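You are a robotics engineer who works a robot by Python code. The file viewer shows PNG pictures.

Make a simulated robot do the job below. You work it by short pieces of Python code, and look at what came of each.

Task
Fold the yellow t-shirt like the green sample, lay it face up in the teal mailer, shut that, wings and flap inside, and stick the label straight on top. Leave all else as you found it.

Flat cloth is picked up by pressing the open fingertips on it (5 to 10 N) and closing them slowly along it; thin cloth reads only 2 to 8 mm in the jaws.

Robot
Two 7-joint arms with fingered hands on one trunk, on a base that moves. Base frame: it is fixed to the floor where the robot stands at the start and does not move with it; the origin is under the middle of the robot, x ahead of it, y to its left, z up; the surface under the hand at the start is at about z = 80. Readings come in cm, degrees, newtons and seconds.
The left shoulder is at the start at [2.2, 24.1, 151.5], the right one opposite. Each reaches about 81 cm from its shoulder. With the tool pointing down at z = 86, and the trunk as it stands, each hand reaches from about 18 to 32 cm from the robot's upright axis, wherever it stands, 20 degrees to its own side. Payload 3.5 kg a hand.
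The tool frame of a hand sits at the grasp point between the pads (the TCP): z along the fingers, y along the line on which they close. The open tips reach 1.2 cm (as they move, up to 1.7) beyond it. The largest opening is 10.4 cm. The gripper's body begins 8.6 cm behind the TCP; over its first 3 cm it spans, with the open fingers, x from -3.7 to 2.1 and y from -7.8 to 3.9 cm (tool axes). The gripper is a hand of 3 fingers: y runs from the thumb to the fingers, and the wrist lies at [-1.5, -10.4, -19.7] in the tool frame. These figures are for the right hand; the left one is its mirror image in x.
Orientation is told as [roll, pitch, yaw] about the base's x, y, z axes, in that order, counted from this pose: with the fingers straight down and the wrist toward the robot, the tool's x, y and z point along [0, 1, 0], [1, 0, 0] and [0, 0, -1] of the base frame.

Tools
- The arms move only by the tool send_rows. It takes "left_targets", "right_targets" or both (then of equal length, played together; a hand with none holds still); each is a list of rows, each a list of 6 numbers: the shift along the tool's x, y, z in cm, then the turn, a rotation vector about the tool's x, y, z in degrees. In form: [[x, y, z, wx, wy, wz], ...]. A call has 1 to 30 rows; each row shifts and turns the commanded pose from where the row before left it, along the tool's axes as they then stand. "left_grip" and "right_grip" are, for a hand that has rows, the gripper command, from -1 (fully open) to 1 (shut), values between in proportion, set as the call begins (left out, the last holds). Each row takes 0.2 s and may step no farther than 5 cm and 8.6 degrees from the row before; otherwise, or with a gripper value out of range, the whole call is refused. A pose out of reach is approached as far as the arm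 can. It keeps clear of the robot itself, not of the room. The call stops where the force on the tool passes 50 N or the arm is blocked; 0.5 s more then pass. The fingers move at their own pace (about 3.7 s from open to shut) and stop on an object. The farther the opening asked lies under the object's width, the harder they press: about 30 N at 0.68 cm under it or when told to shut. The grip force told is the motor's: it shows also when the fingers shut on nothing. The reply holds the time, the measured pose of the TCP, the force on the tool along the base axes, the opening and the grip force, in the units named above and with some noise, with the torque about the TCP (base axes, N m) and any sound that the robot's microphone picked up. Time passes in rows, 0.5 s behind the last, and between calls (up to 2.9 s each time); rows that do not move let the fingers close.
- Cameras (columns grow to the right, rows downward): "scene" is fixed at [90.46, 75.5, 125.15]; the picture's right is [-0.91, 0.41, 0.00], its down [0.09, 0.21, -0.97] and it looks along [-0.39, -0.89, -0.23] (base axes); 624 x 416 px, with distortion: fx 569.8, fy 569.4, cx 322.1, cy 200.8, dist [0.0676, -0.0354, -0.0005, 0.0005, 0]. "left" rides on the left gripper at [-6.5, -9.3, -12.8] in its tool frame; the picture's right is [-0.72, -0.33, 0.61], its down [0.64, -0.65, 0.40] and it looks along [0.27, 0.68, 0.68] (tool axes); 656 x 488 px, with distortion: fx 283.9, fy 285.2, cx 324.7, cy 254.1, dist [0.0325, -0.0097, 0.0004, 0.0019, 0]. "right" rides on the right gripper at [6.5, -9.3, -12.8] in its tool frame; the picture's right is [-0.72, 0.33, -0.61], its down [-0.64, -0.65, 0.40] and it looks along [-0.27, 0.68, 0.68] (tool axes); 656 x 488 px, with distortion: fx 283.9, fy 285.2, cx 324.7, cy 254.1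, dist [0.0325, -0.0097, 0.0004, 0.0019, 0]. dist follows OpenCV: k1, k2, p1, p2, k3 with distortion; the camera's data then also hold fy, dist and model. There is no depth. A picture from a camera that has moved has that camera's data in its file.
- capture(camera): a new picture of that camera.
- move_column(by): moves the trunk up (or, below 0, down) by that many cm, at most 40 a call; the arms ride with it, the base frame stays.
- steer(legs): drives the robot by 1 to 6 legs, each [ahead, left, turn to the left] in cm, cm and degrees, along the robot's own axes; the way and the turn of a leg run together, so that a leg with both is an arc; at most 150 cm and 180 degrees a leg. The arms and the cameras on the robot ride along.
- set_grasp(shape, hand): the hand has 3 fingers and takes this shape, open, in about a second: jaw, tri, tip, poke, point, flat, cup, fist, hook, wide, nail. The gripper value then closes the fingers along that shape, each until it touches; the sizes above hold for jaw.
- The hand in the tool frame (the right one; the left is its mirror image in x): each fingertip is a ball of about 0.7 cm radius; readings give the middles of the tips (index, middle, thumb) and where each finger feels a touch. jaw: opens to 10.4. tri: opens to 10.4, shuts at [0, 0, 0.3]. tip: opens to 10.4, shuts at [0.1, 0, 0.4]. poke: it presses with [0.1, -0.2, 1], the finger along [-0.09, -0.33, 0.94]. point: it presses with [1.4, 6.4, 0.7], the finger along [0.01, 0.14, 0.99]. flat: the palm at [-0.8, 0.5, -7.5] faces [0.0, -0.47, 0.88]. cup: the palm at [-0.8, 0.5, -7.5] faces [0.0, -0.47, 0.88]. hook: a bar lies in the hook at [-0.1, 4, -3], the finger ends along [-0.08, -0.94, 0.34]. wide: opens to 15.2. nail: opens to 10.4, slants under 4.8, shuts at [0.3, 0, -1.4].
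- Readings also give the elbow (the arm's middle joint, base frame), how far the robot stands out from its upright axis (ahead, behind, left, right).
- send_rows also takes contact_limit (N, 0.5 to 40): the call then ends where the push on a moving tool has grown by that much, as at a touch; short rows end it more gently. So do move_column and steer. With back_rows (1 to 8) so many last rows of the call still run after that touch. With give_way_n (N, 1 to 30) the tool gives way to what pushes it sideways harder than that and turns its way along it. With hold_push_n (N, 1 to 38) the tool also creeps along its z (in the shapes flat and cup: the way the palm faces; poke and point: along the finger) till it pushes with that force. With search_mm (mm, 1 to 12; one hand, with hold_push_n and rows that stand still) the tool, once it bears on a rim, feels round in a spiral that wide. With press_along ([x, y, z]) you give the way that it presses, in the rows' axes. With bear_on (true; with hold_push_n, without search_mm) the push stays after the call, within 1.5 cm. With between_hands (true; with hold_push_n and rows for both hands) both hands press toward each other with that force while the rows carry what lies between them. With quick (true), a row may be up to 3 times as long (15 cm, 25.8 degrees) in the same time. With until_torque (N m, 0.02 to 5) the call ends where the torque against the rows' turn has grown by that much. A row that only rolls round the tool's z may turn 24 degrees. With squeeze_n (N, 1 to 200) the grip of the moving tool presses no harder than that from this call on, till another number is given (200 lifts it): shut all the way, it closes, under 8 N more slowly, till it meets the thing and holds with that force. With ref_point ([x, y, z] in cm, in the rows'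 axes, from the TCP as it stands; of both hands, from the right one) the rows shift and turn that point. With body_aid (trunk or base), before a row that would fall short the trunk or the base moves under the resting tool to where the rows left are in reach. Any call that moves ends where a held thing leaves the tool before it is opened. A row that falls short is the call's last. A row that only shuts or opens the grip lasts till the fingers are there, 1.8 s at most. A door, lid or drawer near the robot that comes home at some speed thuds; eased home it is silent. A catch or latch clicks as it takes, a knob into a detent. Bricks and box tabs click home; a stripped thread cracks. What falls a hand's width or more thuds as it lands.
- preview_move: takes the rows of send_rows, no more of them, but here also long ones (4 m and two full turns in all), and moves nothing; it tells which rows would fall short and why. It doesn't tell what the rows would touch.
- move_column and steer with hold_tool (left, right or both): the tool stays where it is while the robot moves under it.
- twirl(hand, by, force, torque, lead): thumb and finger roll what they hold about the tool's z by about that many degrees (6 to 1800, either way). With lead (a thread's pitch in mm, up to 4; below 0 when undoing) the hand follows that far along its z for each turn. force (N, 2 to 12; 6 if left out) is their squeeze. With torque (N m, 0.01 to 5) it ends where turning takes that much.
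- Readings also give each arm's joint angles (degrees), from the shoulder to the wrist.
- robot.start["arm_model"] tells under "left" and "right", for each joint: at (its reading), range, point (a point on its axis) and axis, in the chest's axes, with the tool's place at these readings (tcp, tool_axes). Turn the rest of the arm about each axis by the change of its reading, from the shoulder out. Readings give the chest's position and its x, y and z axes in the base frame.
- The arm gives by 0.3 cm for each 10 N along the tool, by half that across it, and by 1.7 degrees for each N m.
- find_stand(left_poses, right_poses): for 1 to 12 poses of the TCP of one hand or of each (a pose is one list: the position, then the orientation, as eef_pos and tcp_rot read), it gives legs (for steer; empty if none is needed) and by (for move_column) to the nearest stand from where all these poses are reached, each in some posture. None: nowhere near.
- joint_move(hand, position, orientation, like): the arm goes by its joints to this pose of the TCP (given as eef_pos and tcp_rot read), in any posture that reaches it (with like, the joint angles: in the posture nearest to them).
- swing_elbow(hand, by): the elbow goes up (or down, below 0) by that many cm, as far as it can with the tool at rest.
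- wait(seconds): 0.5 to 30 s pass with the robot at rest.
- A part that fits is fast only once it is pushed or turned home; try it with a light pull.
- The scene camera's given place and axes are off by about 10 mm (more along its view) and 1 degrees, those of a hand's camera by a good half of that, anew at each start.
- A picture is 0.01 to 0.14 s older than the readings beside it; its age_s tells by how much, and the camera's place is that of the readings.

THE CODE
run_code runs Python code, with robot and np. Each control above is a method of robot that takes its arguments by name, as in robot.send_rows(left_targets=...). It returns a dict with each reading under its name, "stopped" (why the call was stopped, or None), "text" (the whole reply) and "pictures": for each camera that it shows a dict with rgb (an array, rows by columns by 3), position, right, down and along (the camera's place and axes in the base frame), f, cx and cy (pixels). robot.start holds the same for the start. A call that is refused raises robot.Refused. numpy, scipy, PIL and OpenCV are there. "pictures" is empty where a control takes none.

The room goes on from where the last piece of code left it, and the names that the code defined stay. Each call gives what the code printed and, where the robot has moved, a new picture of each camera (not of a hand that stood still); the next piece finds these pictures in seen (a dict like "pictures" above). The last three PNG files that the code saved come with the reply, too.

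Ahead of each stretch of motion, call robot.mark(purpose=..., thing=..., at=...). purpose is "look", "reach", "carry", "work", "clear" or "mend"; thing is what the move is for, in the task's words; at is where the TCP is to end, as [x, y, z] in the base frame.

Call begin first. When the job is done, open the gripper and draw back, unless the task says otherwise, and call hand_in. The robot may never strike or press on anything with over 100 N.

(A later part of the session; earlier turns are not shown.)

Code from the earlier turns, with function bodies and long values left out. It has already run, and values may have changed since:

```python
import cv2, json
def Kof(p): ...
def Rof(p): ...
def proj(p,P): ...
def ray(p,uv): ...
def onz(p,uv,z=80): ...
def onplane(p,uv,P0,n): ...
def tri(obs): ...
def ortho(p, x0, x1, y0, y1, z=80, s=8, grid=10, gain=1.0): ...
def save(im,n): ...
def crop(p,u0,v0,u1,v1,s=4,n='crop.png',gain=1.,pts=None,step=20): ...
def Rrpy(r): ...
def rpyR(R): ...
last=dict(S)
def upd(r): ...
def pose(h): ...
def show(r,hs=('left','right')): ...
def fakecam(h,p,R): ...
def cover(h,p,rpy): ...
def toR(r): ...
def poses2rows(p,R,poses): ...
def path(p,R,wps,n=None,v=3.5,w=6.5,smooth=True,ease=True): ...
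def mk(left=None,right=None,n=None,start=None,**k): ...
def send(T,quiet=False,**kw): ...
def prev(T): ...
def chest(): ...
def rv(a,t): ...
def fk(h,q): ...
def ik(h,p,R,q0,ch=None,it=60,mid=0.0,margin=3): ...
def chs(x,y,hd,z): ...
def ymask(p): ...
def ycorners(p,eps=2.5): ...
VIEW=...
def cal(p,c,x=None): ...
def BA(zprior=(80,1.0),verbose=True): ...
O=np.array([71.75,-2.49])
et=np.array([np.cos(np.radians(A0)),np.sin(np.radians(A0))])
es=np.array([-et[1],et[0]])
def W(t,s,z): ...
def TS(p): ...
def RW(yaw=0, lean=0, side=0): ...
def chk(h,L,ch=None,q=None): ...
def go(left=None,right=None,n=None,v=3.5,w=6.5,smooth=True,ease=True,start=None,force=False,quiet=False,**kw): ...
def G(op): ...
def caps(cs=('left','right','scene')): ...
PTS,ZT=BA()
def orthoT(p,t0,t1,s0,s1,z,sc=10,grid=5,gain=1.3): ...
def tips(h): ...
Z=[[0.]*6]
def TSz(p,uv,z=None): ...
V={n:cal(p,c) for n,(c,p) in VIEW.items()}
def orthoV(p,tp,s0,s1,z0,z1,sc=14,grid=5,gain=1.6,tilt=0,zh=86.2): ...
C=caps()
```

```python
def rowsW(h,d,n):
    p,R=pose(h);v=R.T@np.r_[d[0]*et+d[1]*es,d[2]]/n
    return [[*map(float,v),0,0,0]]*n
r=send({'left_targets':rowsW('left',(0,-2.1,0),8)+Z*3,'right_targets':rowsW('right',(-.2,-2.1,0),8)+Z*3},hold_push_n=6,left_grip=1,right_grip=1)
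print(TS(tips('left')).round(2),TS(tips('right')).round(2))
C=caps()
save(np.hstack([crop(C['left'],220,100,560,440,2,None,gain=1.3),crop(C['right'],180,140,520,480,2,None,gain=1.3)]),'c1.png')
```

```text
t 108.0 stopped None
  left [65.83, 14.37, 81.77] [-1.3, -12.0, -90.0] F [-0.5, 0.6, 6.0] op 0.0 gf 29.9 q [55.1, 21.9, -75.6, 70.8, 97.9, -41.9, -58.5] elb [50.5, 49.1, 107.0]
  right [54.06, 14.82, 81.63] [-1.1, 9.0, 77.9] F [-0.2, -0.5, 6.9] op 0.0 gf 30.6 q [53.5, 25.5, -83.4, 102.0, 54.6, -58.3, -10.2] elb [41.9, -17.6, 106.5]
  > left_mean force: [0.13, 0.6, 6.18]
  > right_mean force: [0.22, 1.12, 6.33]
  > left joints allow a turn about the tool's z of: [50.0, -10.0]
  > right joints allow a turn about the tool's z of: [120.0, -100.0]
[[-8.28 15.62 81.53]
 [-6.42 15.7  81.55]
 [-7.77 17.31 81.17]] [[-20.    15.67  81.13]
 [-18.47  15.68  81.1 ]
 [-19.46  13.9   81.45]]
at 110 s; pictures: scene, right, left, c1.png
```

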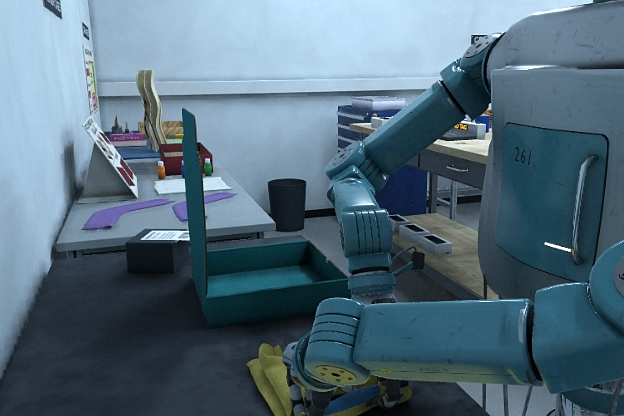

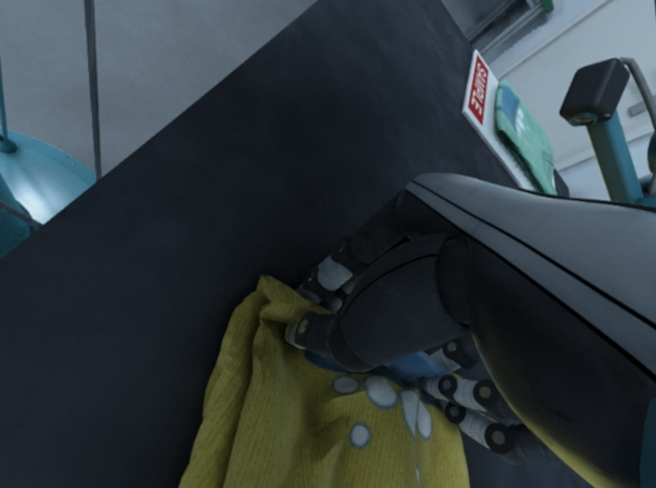

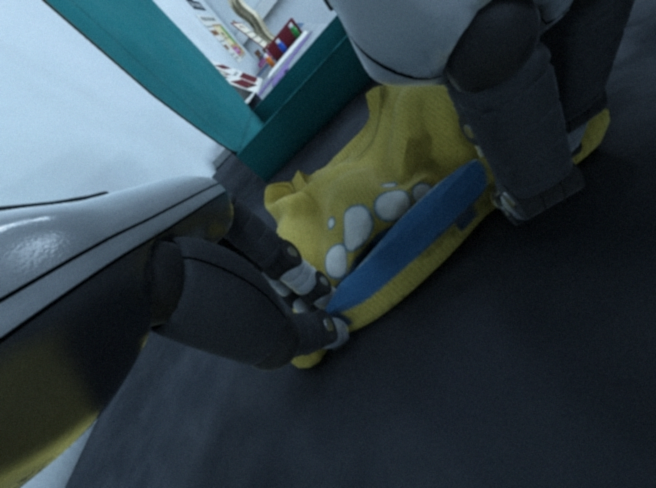

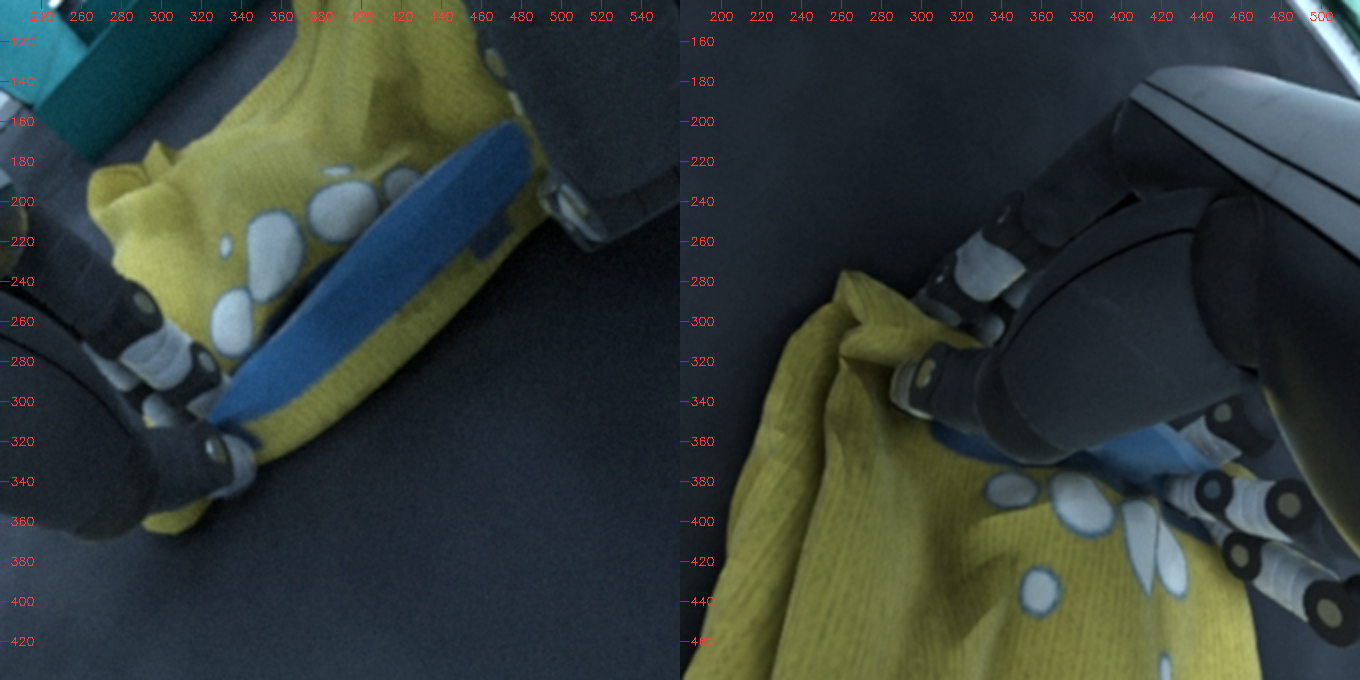

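```python
print('bench leg foot',onz(V['S'],[(512,368),(364,252)],0).round(0),'bench corner',onz(V['S'],[(520,165)],100).round(0))
robot.mark(purpose='carry',thing='folded yellow t-shirt into the teal mailer',at=list(W(-7.3,-24,84)))
prof=[(15.3,85),(11.5,93),(7.5,100),(6,105),(5.8,108.5)]
fr=[.1,.4,.7,.9,1]
Lw=[(W(-7.4,s,z),RW(-84+6*f,0,12-9*f)) for (s,z),f in zip(prof,fr)]
Rw=[(W(-19.3,s-1.2*(1-f),z-.1),RW(84-4*f,0,9-9*f)) for (s,z),f in zip(prof,fr)]
r=go(left=Lw,right=Rw,v=2.0)
C=caps()
crop(C['scene'],220,150,460,416,3,'c1.png',gain=1.3)
```

```text
bench leg foot [[ -73.  -96.    0.]
 [ -93. -264.    0.]] bench corner [[-18. -40. 100.]]
t 114.2 stopped None
  left [65.18, 4.03, 108.21] [-0.8, -2.8, -84.2] F [-0.4, 0.0, -0.7] op 0.0 gf 29.4 q [88.5, 9.3, -76.2, 82.3, 86.8, -62.0, -7.0] elb [57.2, 41.7, 122.2]
  right [53.27, 5.26, 108.17] [0.2, 0.2, 74.0] F [-0.1, 0.5, -0.5] op 0.0 gf 30.0 q [74.7, 50.3, -60.0, 128.8, 92.0, -72.2, -5.6] elb [39.6, -28.6, 119.0]
  > left joints allow a turn about the tool's z of: [60.0, -60.0]
  > right joints allow a turn about the tool's z of: [40.0, -100.0]
at 116 s; pictures: scene, right, left, c1.png
```

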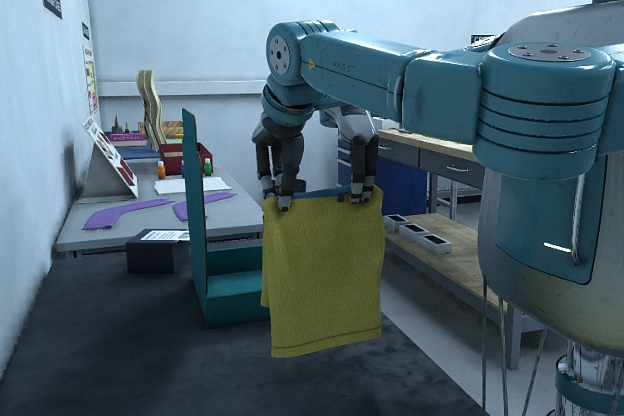

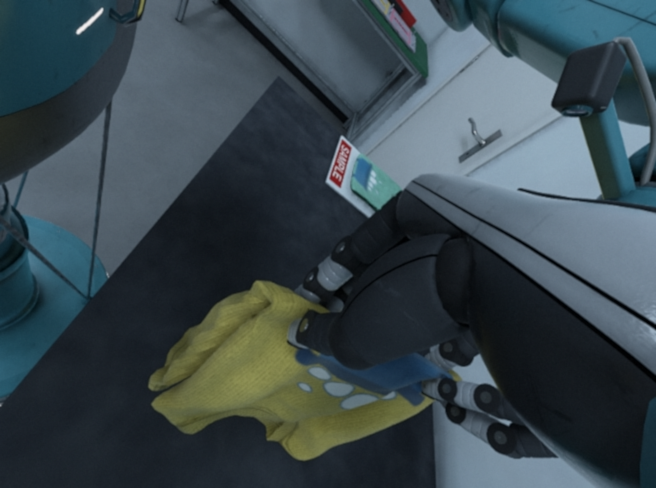

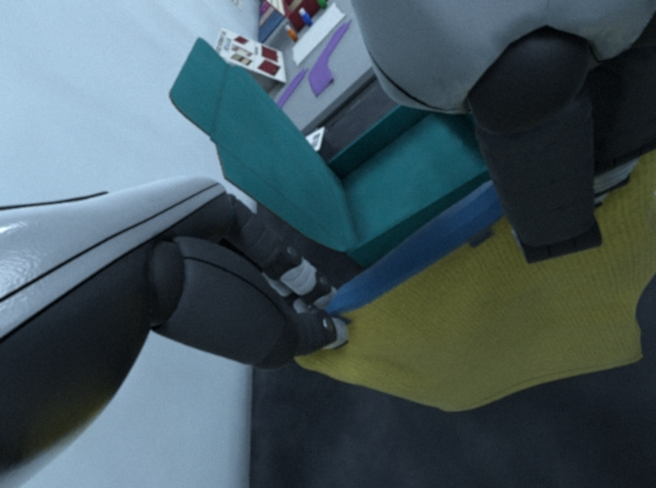

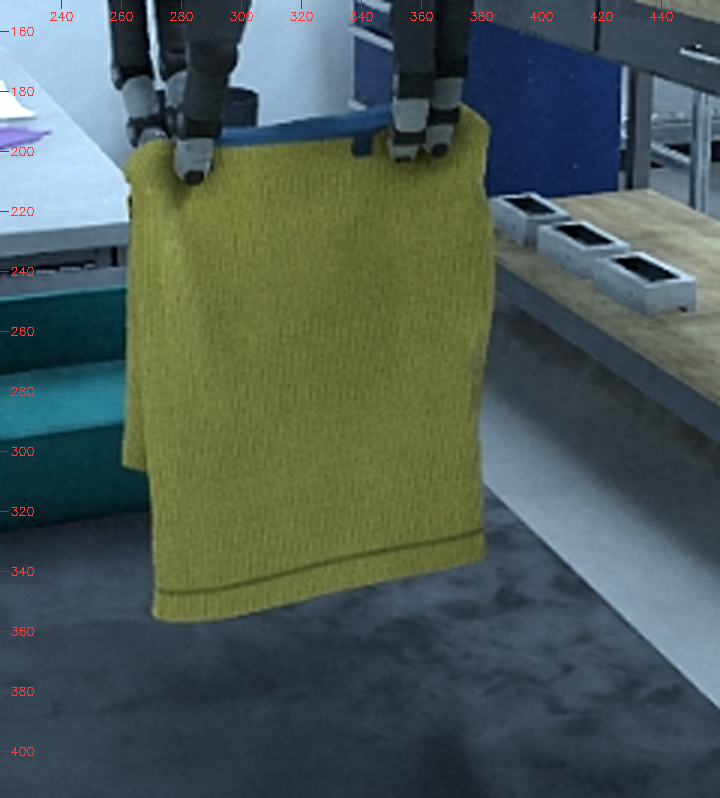

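```python
for n,obs in [('hem far',[('scene',(271,355)),('left',(452,410))]),('hem near',[('scene',(381,335)),('left',(641,358)),('right',(148,385))]),('shoulder far',[('scene',(261,305)),('right',(303,459))])]:
    X,e=tri([(C[c],uv) for c,uv in obs]);print(n,TS(X).round(1),e)
for sp in(2,3,4,5): print(sp,TS(onplane(C['right'],[(152,404),(190,433),(235,418),(270,441),(303,459)],W(0,sp,0),np.r_[es,0])).round(1).tolist())
crop(C['right'],130,260,470,480,3,'c1.png',gain=1.5)
```

```text
hem far [-5.5  8.6 86.5] [0.62, 0.62]
hem near [-22.2   5.7  84.7] [1.02, 2.83, 2.71]
shoulder far [-5.4  0.5 90.9] [0.05, 0.05]
2 [[-19.8, 2.0, 79.8], [-6.5, 2.0, 52.6], [-13.9, 2.0, 90.4], [-4.7, 2.0, 81.6], [7.2, 2.0, 72.7]]
3 [[-18.1, 3.0, 69.0], [-1.3, 3.0, 34.7], [-10.7, 3.0, 82.4], [0.9, 3.0, 71.3], [15.9, 3.0, 60.0]]
4 [[-16.4, 4.0, 58.2], [3.8, 4.0, 16.8], [-7.4, 4.0, 74.3], [6.6, 4.0, 61.0], [24.7, 4.0, 47.4]]
5 [[-14.7, 5.0, 47.4], [9.0, 5.0, -1.1], [-4.2, 5.0, 66.3], [12.2, 5.0, 50.7], [33.4, 5.0, 34.7]]
at 116 s; pictures: c1.png
```

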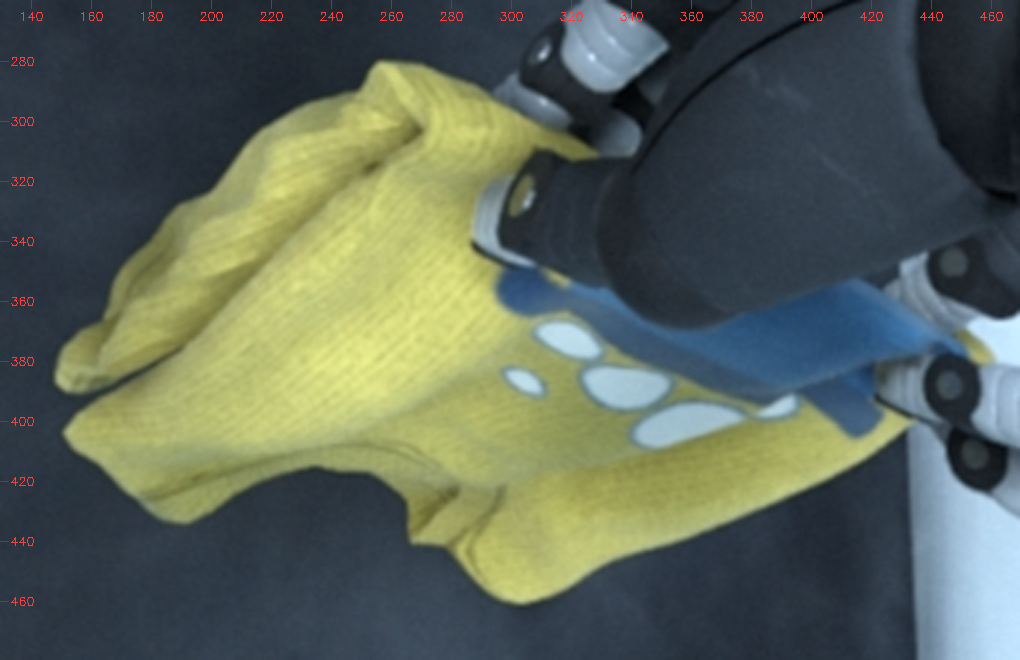

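```python
r=go(left=[(W(-7.2,10.5,110.8),RW(-78,0,3))],right=[(W(-19.1,10.5,110.7),RW(80,0,0))],n=5,quiet=True)
r=upd(robot.steer(legs=[[0,-47,0]]));show(r);print(r['robot x, y, heading'],TS(pose('left')[0]),TS(pose('right')[0]),TS(last['chest position']))
C=caps();C8=C
crop(C['scene'],170,90,410,340,4,'c1.png',gain=1.3)
```

```text
t 124.0 stopped None
  left [60.55, -37.85, 110.74] [-0.8, -2.8, -84.1] F [-0.3, 0.2, -0.6] op 0.0 gf 30.1 q [89.5, 16.8, -73.0, 88.4, 90.0, -65.7, -8.1] elb [52.0, -0.9, 123.0]
  right [48.74, -36.53, 110.71] [-0.3, -0.2, 74.1] F [0.3, 0.1, 0.4] op 0.0 gf 30.1 q [79.9, 40.2, -61.1, 126.4, 89.2, -74.8, 2.8] elb [38.7, -71.6, 119.9]
[14.09, -26.96, -6.2] [ -7.31563358 -36.36277087 110.74      ] [-19.19911561 -36.32596399 110.71      ] [-51.47756053 -30.58845635 125.32      ]
at 125 s; pictures: scene, right, left, c1.png
```

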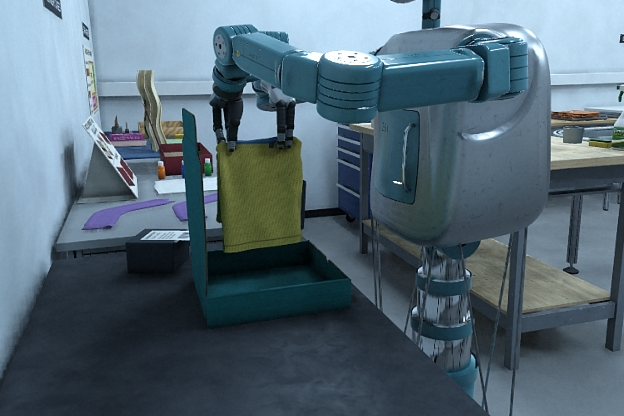

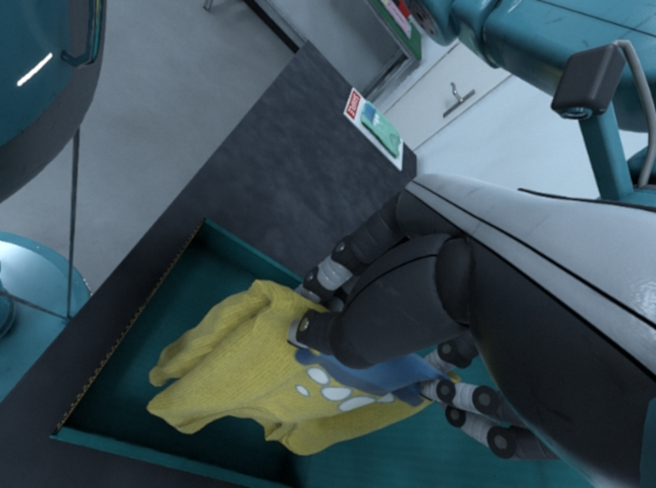

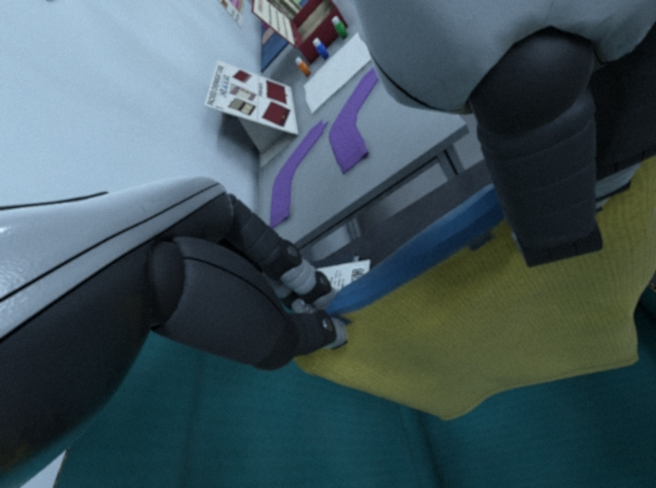

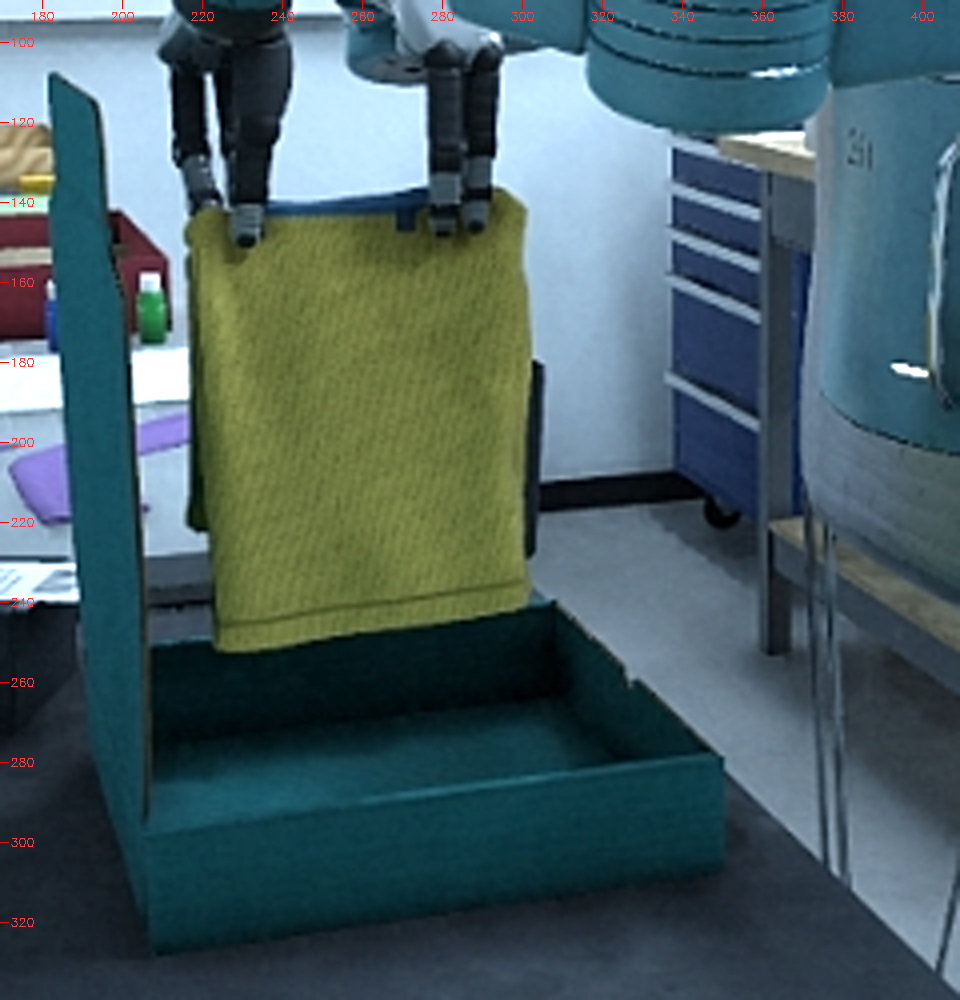

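```python
def both(prof,tl=-6.7,tr=-18.6,**k):
    return go(left=[(W(tl,s,z),RW(-78,0,3+a)) for s,z,a in prof],right=[(W(tr,s,z-.05),RW(80,0,a)) for s,z,a in prof],**k)
r=both([(-36.4,105,0),(-37.2,103.2,0),(-41,102.8,0)],v=1.6)
C=caps()
crop(C['scene'],170,140,370,340,5,'c1.png',gain=1.5)
crop(C['right'],40,220,480,488,2,'c2.png',gain=1.8)
```

```text
t 131.7 stopped None
  left [60.64, -42.67, 102.81] [-0.5, -3.0, -84.1] F [-0.6, 0.2, -1.0] op 0.0 gf 30.0 q [81.9, 9.0, -77.1, 80.7, 82.0, -58.8, -10.1] elb [51.4, -5.1, 118.7]
  right [48.83, -41.32, 102.74] [-0.3, -0.1, 73.6] F [0.4, 0.6, 0.4] op 0.0 gf 29.6 q [67.7, 50.9, -63.9, 127.8, 84.0, -66.6, -8.8] elb [33.3, -75.4, 116.51]
  > left joints allow a turn about the tool's z of: [50.0, -60.0]
  > right joints allow a turn about the tool's z of: [140.0, -100.0]
at 133 s; pictures: scene, right, left, c1.png, c2.png
```

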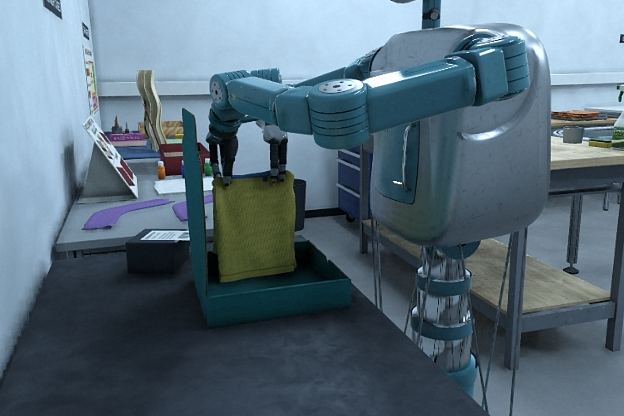

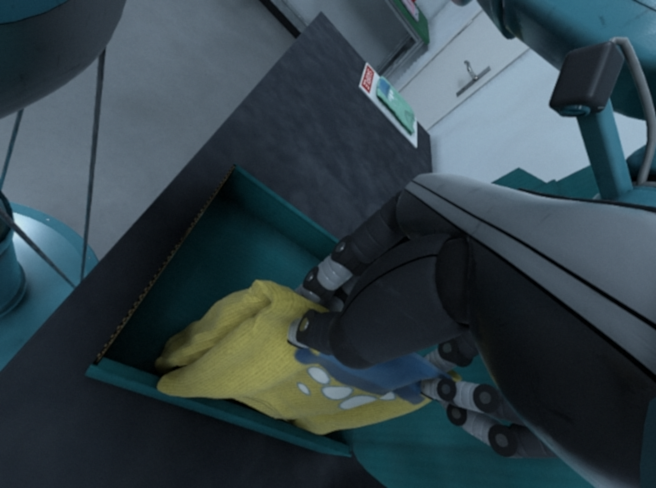

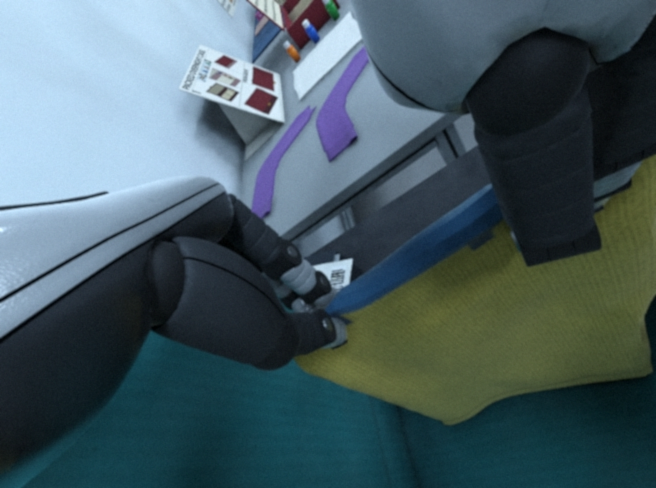

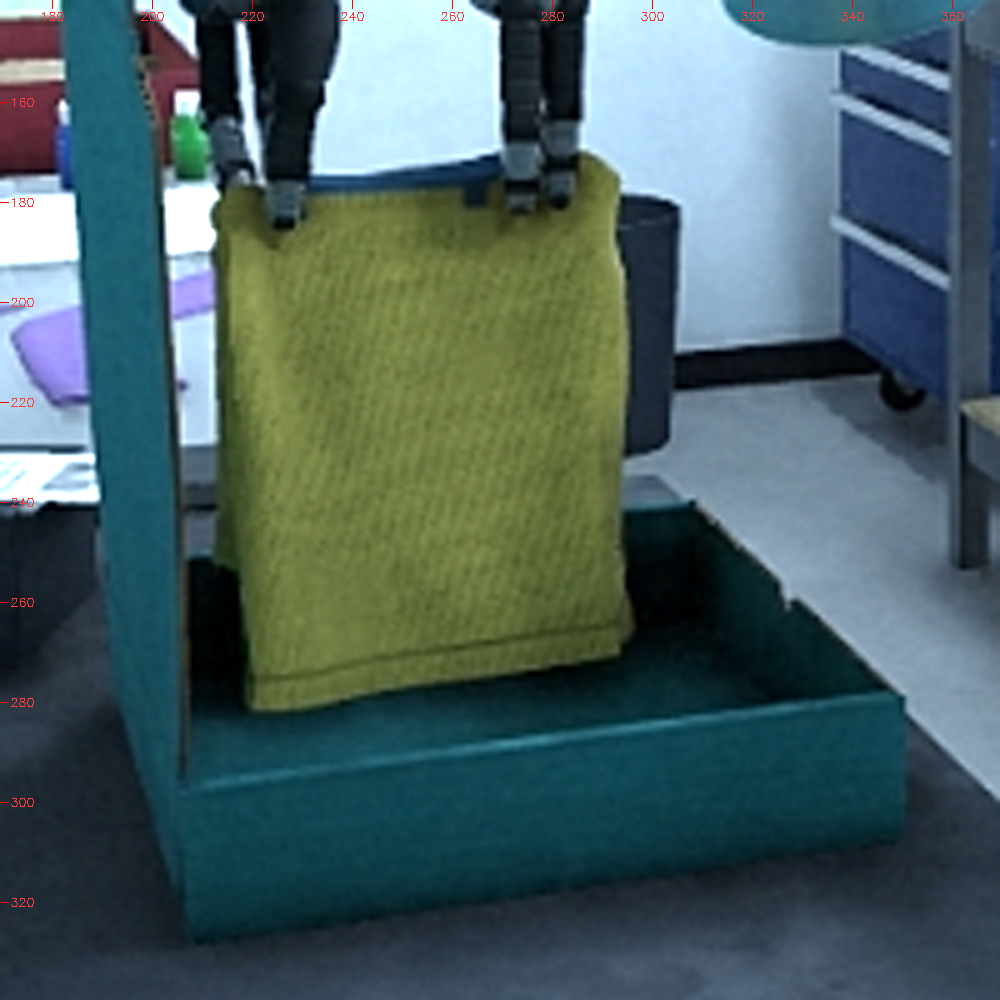

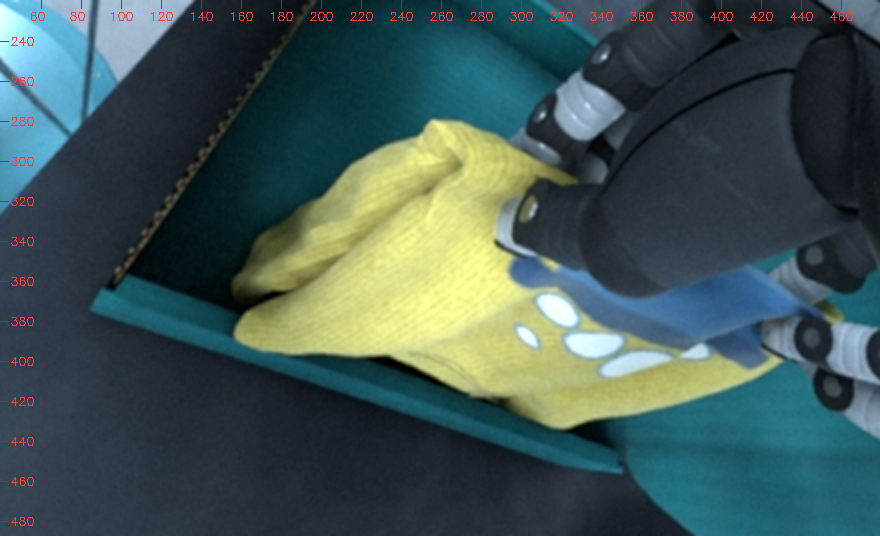

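```python
for n,obs in [('hem far',[('scene',(220,281)),('left',(447,423))]),('hem near',[('scene',(293,270)),('left',(650,374))]),('shoulder far',[('scene',(213,252)),('right',(318,433))])]:
    X,e=tri([(C[c],uv) for c,uv in obs]);print(n,TS(X).round(1),e)
print(TSz(C['right'],[(158,385),(86,375),(350,455)],86.15))
```

```text
hem far [ -4.3 -37.2  81.4] [0.24, 0.24]
hem near [-20.3 -37.   82. ] [0.11, 0.11]
shoulder far [ -3.7 -43.7  86.1] [0.04, 0.04]
[[-21.2, -44.4], [-26.2, -45.3], [1.2, -44.6]]
at 133 s; pictures: none, as the robot has not moved
```

```python
r=both([(-43,102.6,5),(-44.2,102.2,9)],n=5)
C=caps()
crop(C['scene'],170,140,370,340,5,'c1.png',gain=1.5)
crop(C['right'],40,220,480,488,2,'c2.png',gain=1.8)
print(ycorners(C['left']),ycorners(C['scene']))
```

```text
t 138.8 stopped None
  left [60.36, -45.67, 102.18] [-2.5, -11.7, -83.8] F [-0.8, 0.2, -0.9] op 0.0 gf 29.7 q [77.6, 8.3, -76.0, 79.4, 82.9, -50.0, -13.1] elb [50.9, -5.4, 116.6]
  right [48.53, -44.47, 102.16] [-1.4, 9.0, 73.9] F [0.2, 0.8, -0.5] op 0.0 gf 30.0 q [71.1, 50.9, -65.9, 127.3, 83.5, -74.9, -8.7] elb [33.8, -75.4, 117.6]
  > left joints allow a turn about the tool's z of: [50.0, -60.0]
  > right joints allow a turn about the tool's z of: [150.0, -100.0]
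[[[655.4, 150.4], [640.4, 157.1], [626.9, 183.6], [601.6, 197.4], [600.1, 206.1], [592.1, 210.6], [597.9, 236.4], [595.9, 246.1], [526.1, 263.4], [511.9, 241.9], [506.9, 226.1], [499.4, 218.9], [491.4, 226.6], [492.1, 234.6], [472.4, 248.1], [462.1, 245.1], [368.9, 303.9], [343.4, 313.1], [351.1, 320.4], [345.9, 325.9], [344.1, 342.6], [297.1, 355.1], [297.1, 362.9], [308.1, 373.4], [402.9, 429.1], [469.6, 474.6], [495.9, 474.1], [528.1, 461.1], [559.6, 456.4], [655.4, 453.9]], [[246.4, 17.4], [249.1, 25.1], [244.9, 30.4], [254.6, 29.1], [264.6, 43.6], [269.6, 41.9], [276.9, 49.1], [278.1, 44.1], [254.9, 17.1]], [[335.9, 10.1], [312.4, 32.1], [323.4, 44.6], [330.9, 32.9], [342.9, 25.4], [341.9, 16.4]]] [[[284.6, 171.1], [278.6, 181.4], [270.9, 183.1], [256.6, 178.6], [229.9, 180.1], [221.9, 186.9], [218.6, 178.4], [211.4, 182.4], [215.1, 250.4], [221.4, 278.6], [293.1, 267.4], [288.9, 175.9]], [[623.4, 156.9], [553.4, 161.6], [552.1, 165.9], [623.4, 161.9]], [[158.9, 120.1], [164.4, 143.6], [167.6, 136.1], [181.9, 137.9], [180.6, 121.9]]]
at 140 s; pictures: scene, right, left, c1.png, c2.png
```

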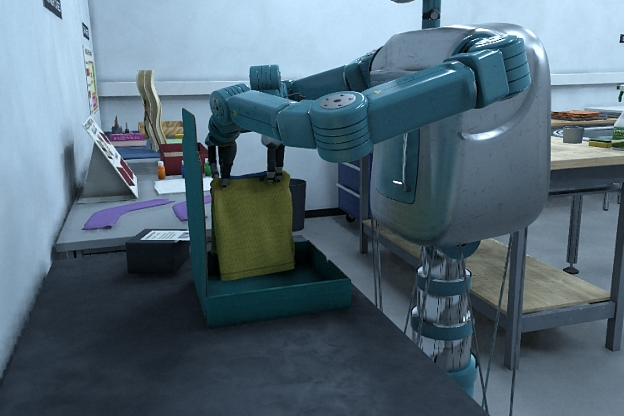

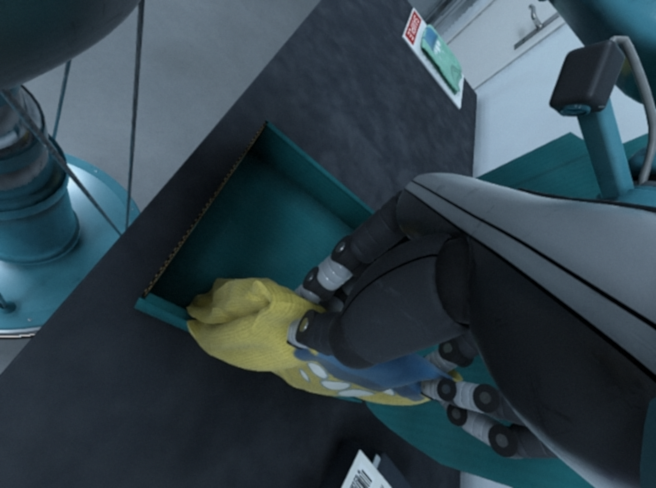

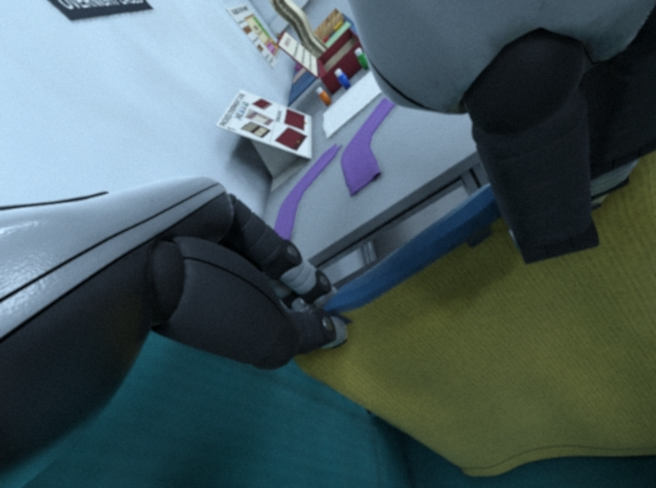

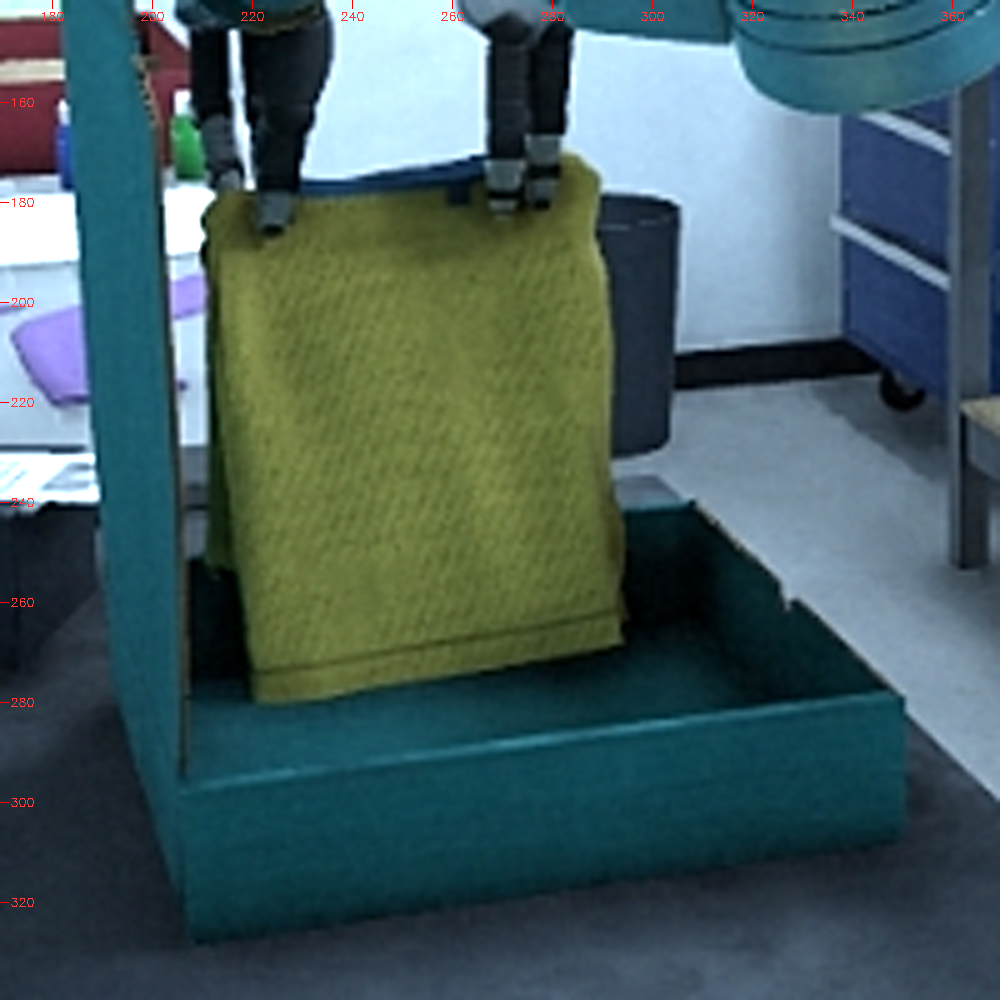

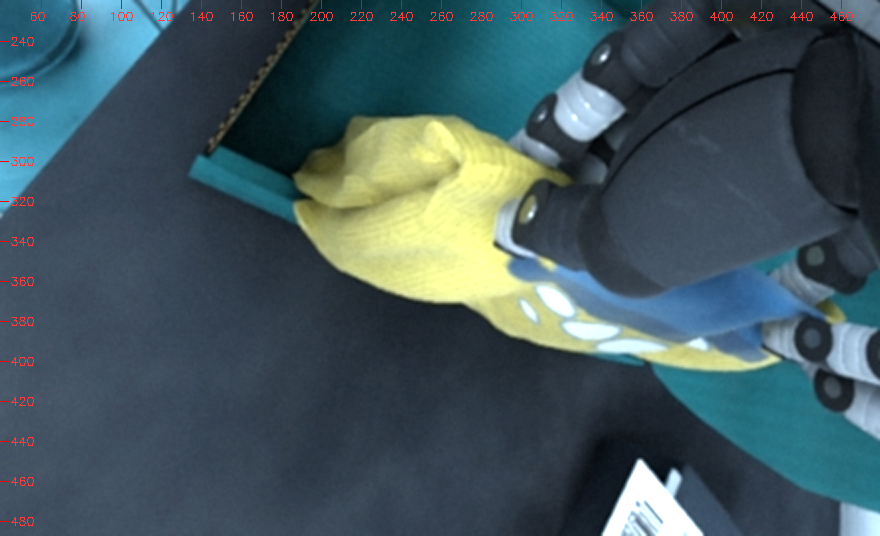

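```python
X,e=tri([(C['scene'],(221,279)),(C['left'],(472,475))]);print(TS(X).round(1),e)
r=both([(-43.4,100.6,9),(-38.5,99.0,9),(-33.5,96.5,9)],n=9)
C=caps()
crop(C['scene'],170,140,370,340,5,'c1.png',gain=1.5)
crop(C['right'],40,220,480,488,2,'c2.png',gain=1.8)
```

```text
[ -4.9 -39.4  81. ] [0.42, 0.42]
t 146.2 stopped None
  left [61.45, -35.07, 96.44] [-2.5, -11.8, -84.3] F [-1.0, -0.1, -1.4] op 0.0 gf 30.1 q [69.5, 25.5, -75.1, 89.0, 87.8, -47.5, -25.2] elb [48.8, 3.8, 113.5]
  right [49.6, -33.67, 96.42] [-1.4, 9.1, 73.9] F [-0.2, -0.2, -0.2] op 0.0 gf 29.4 q [68.1, 30.4, -75.4, 118.6, 66.7, -73.1, 2.6] elb [39.8, -67.1, 113.3]
  > left joints allow a turn about the tool's z of: [80.0, -60.0]
  > right joints allow a turn about the tool's z of: [150.0, -100.0]
at 148 s; pictures: scene, right, left, c1.png, c2.png
```

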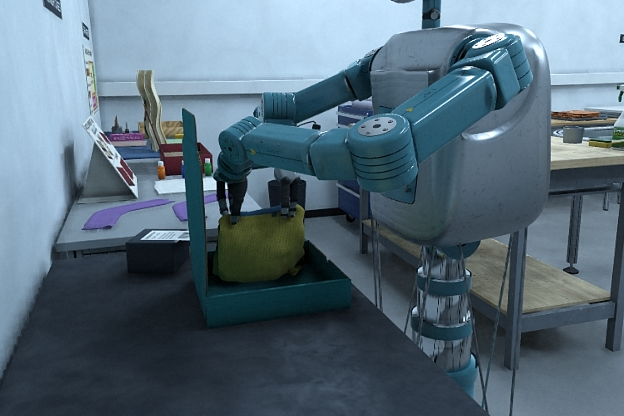

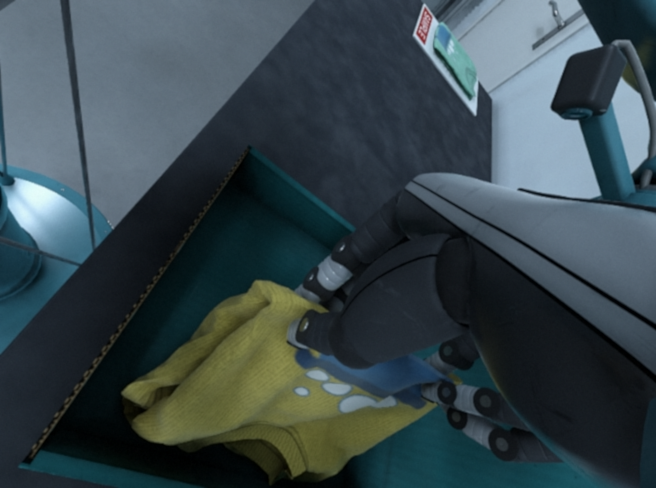

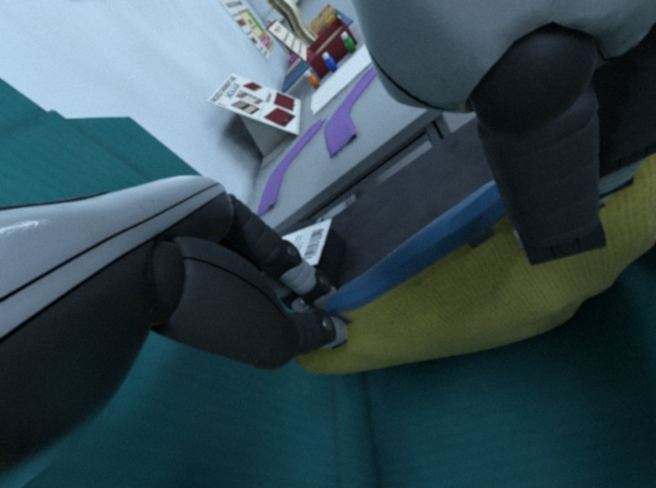

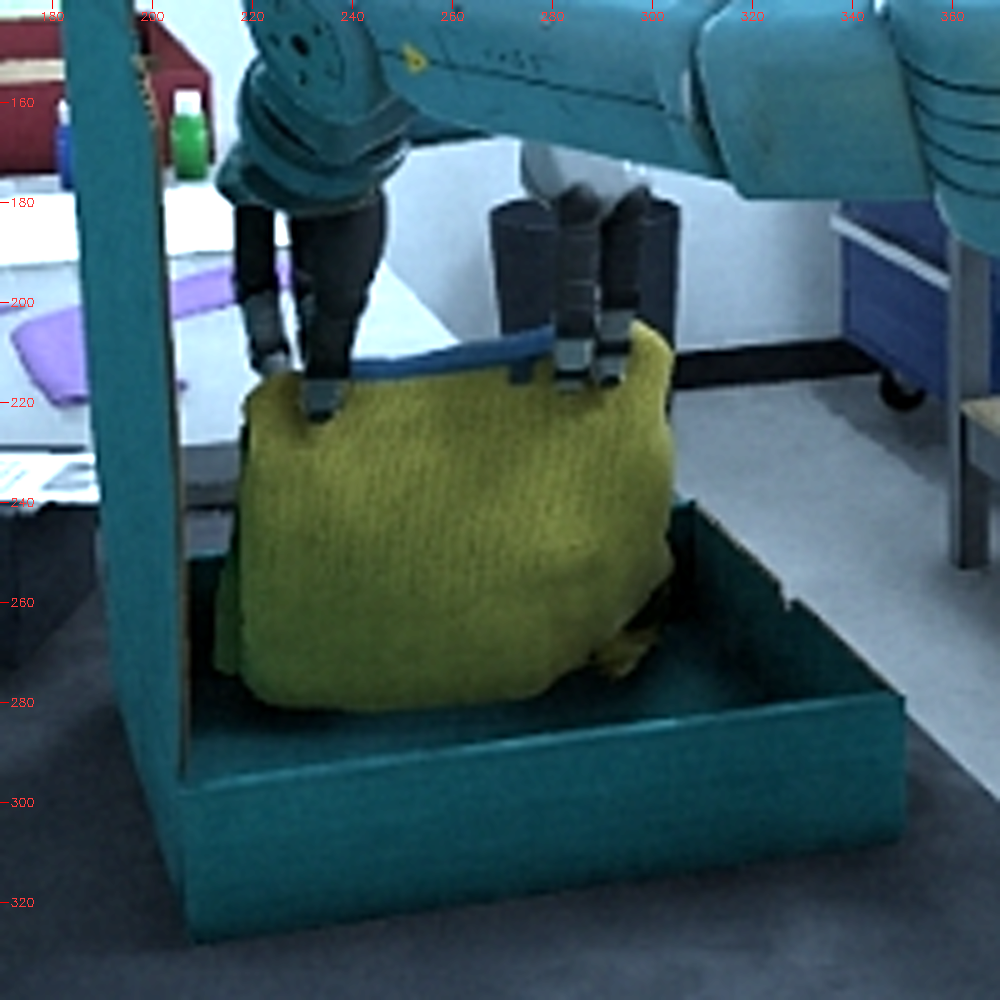

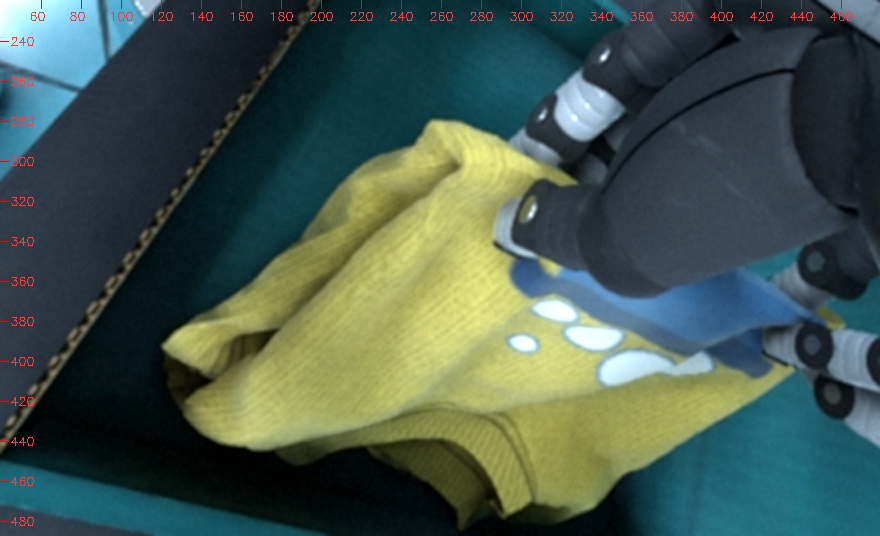

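```python
r=both([(-28.5,92.3,9),(-25.3,87.5,10),(-24.3,84.3,11)],n=10)
C=caps()
crop(C['scene'],170,170,370,340,5,'c1.png',gain=1.5)
save(np.hstack([orthoT(C['left'],-30,5,-50,-12,83,14,gain=1.7),orthoT(C['right'],-30,5,-50,-12,83,14,gain=1.7)]),'o1.png')
```

```text
t 153.9 stopped None
  left [62.39, -25.97, 84.37] [-3.0, -13.3, -83.7] F [0.0, -0.3, -0.6] op 0.0 gf 30.3 q [53.1, 32.6, -69.5, 78.8, 99.2, -43.9, -55.8] elb [43.8, 7.8, 107.9]
  right [50.65, -24.62, 84.32] [-1.9, 10.5, 73.4] F [0.6, 0.1, 0.1] op 0.0 gf 30.3 q [58.4, 11.8, -84.9, 95.2, 51.2, -63.7, 1.8] elb [40.3, -57.6, 107.3]
  > left joints allow a turn about the tool's z of: [70.0, -10.0]
  > right joints allow a turn about the tool's z of: [100.0, -90.0]
at 155 s; pictures: scene, right, left, c1.png, o1.png
```

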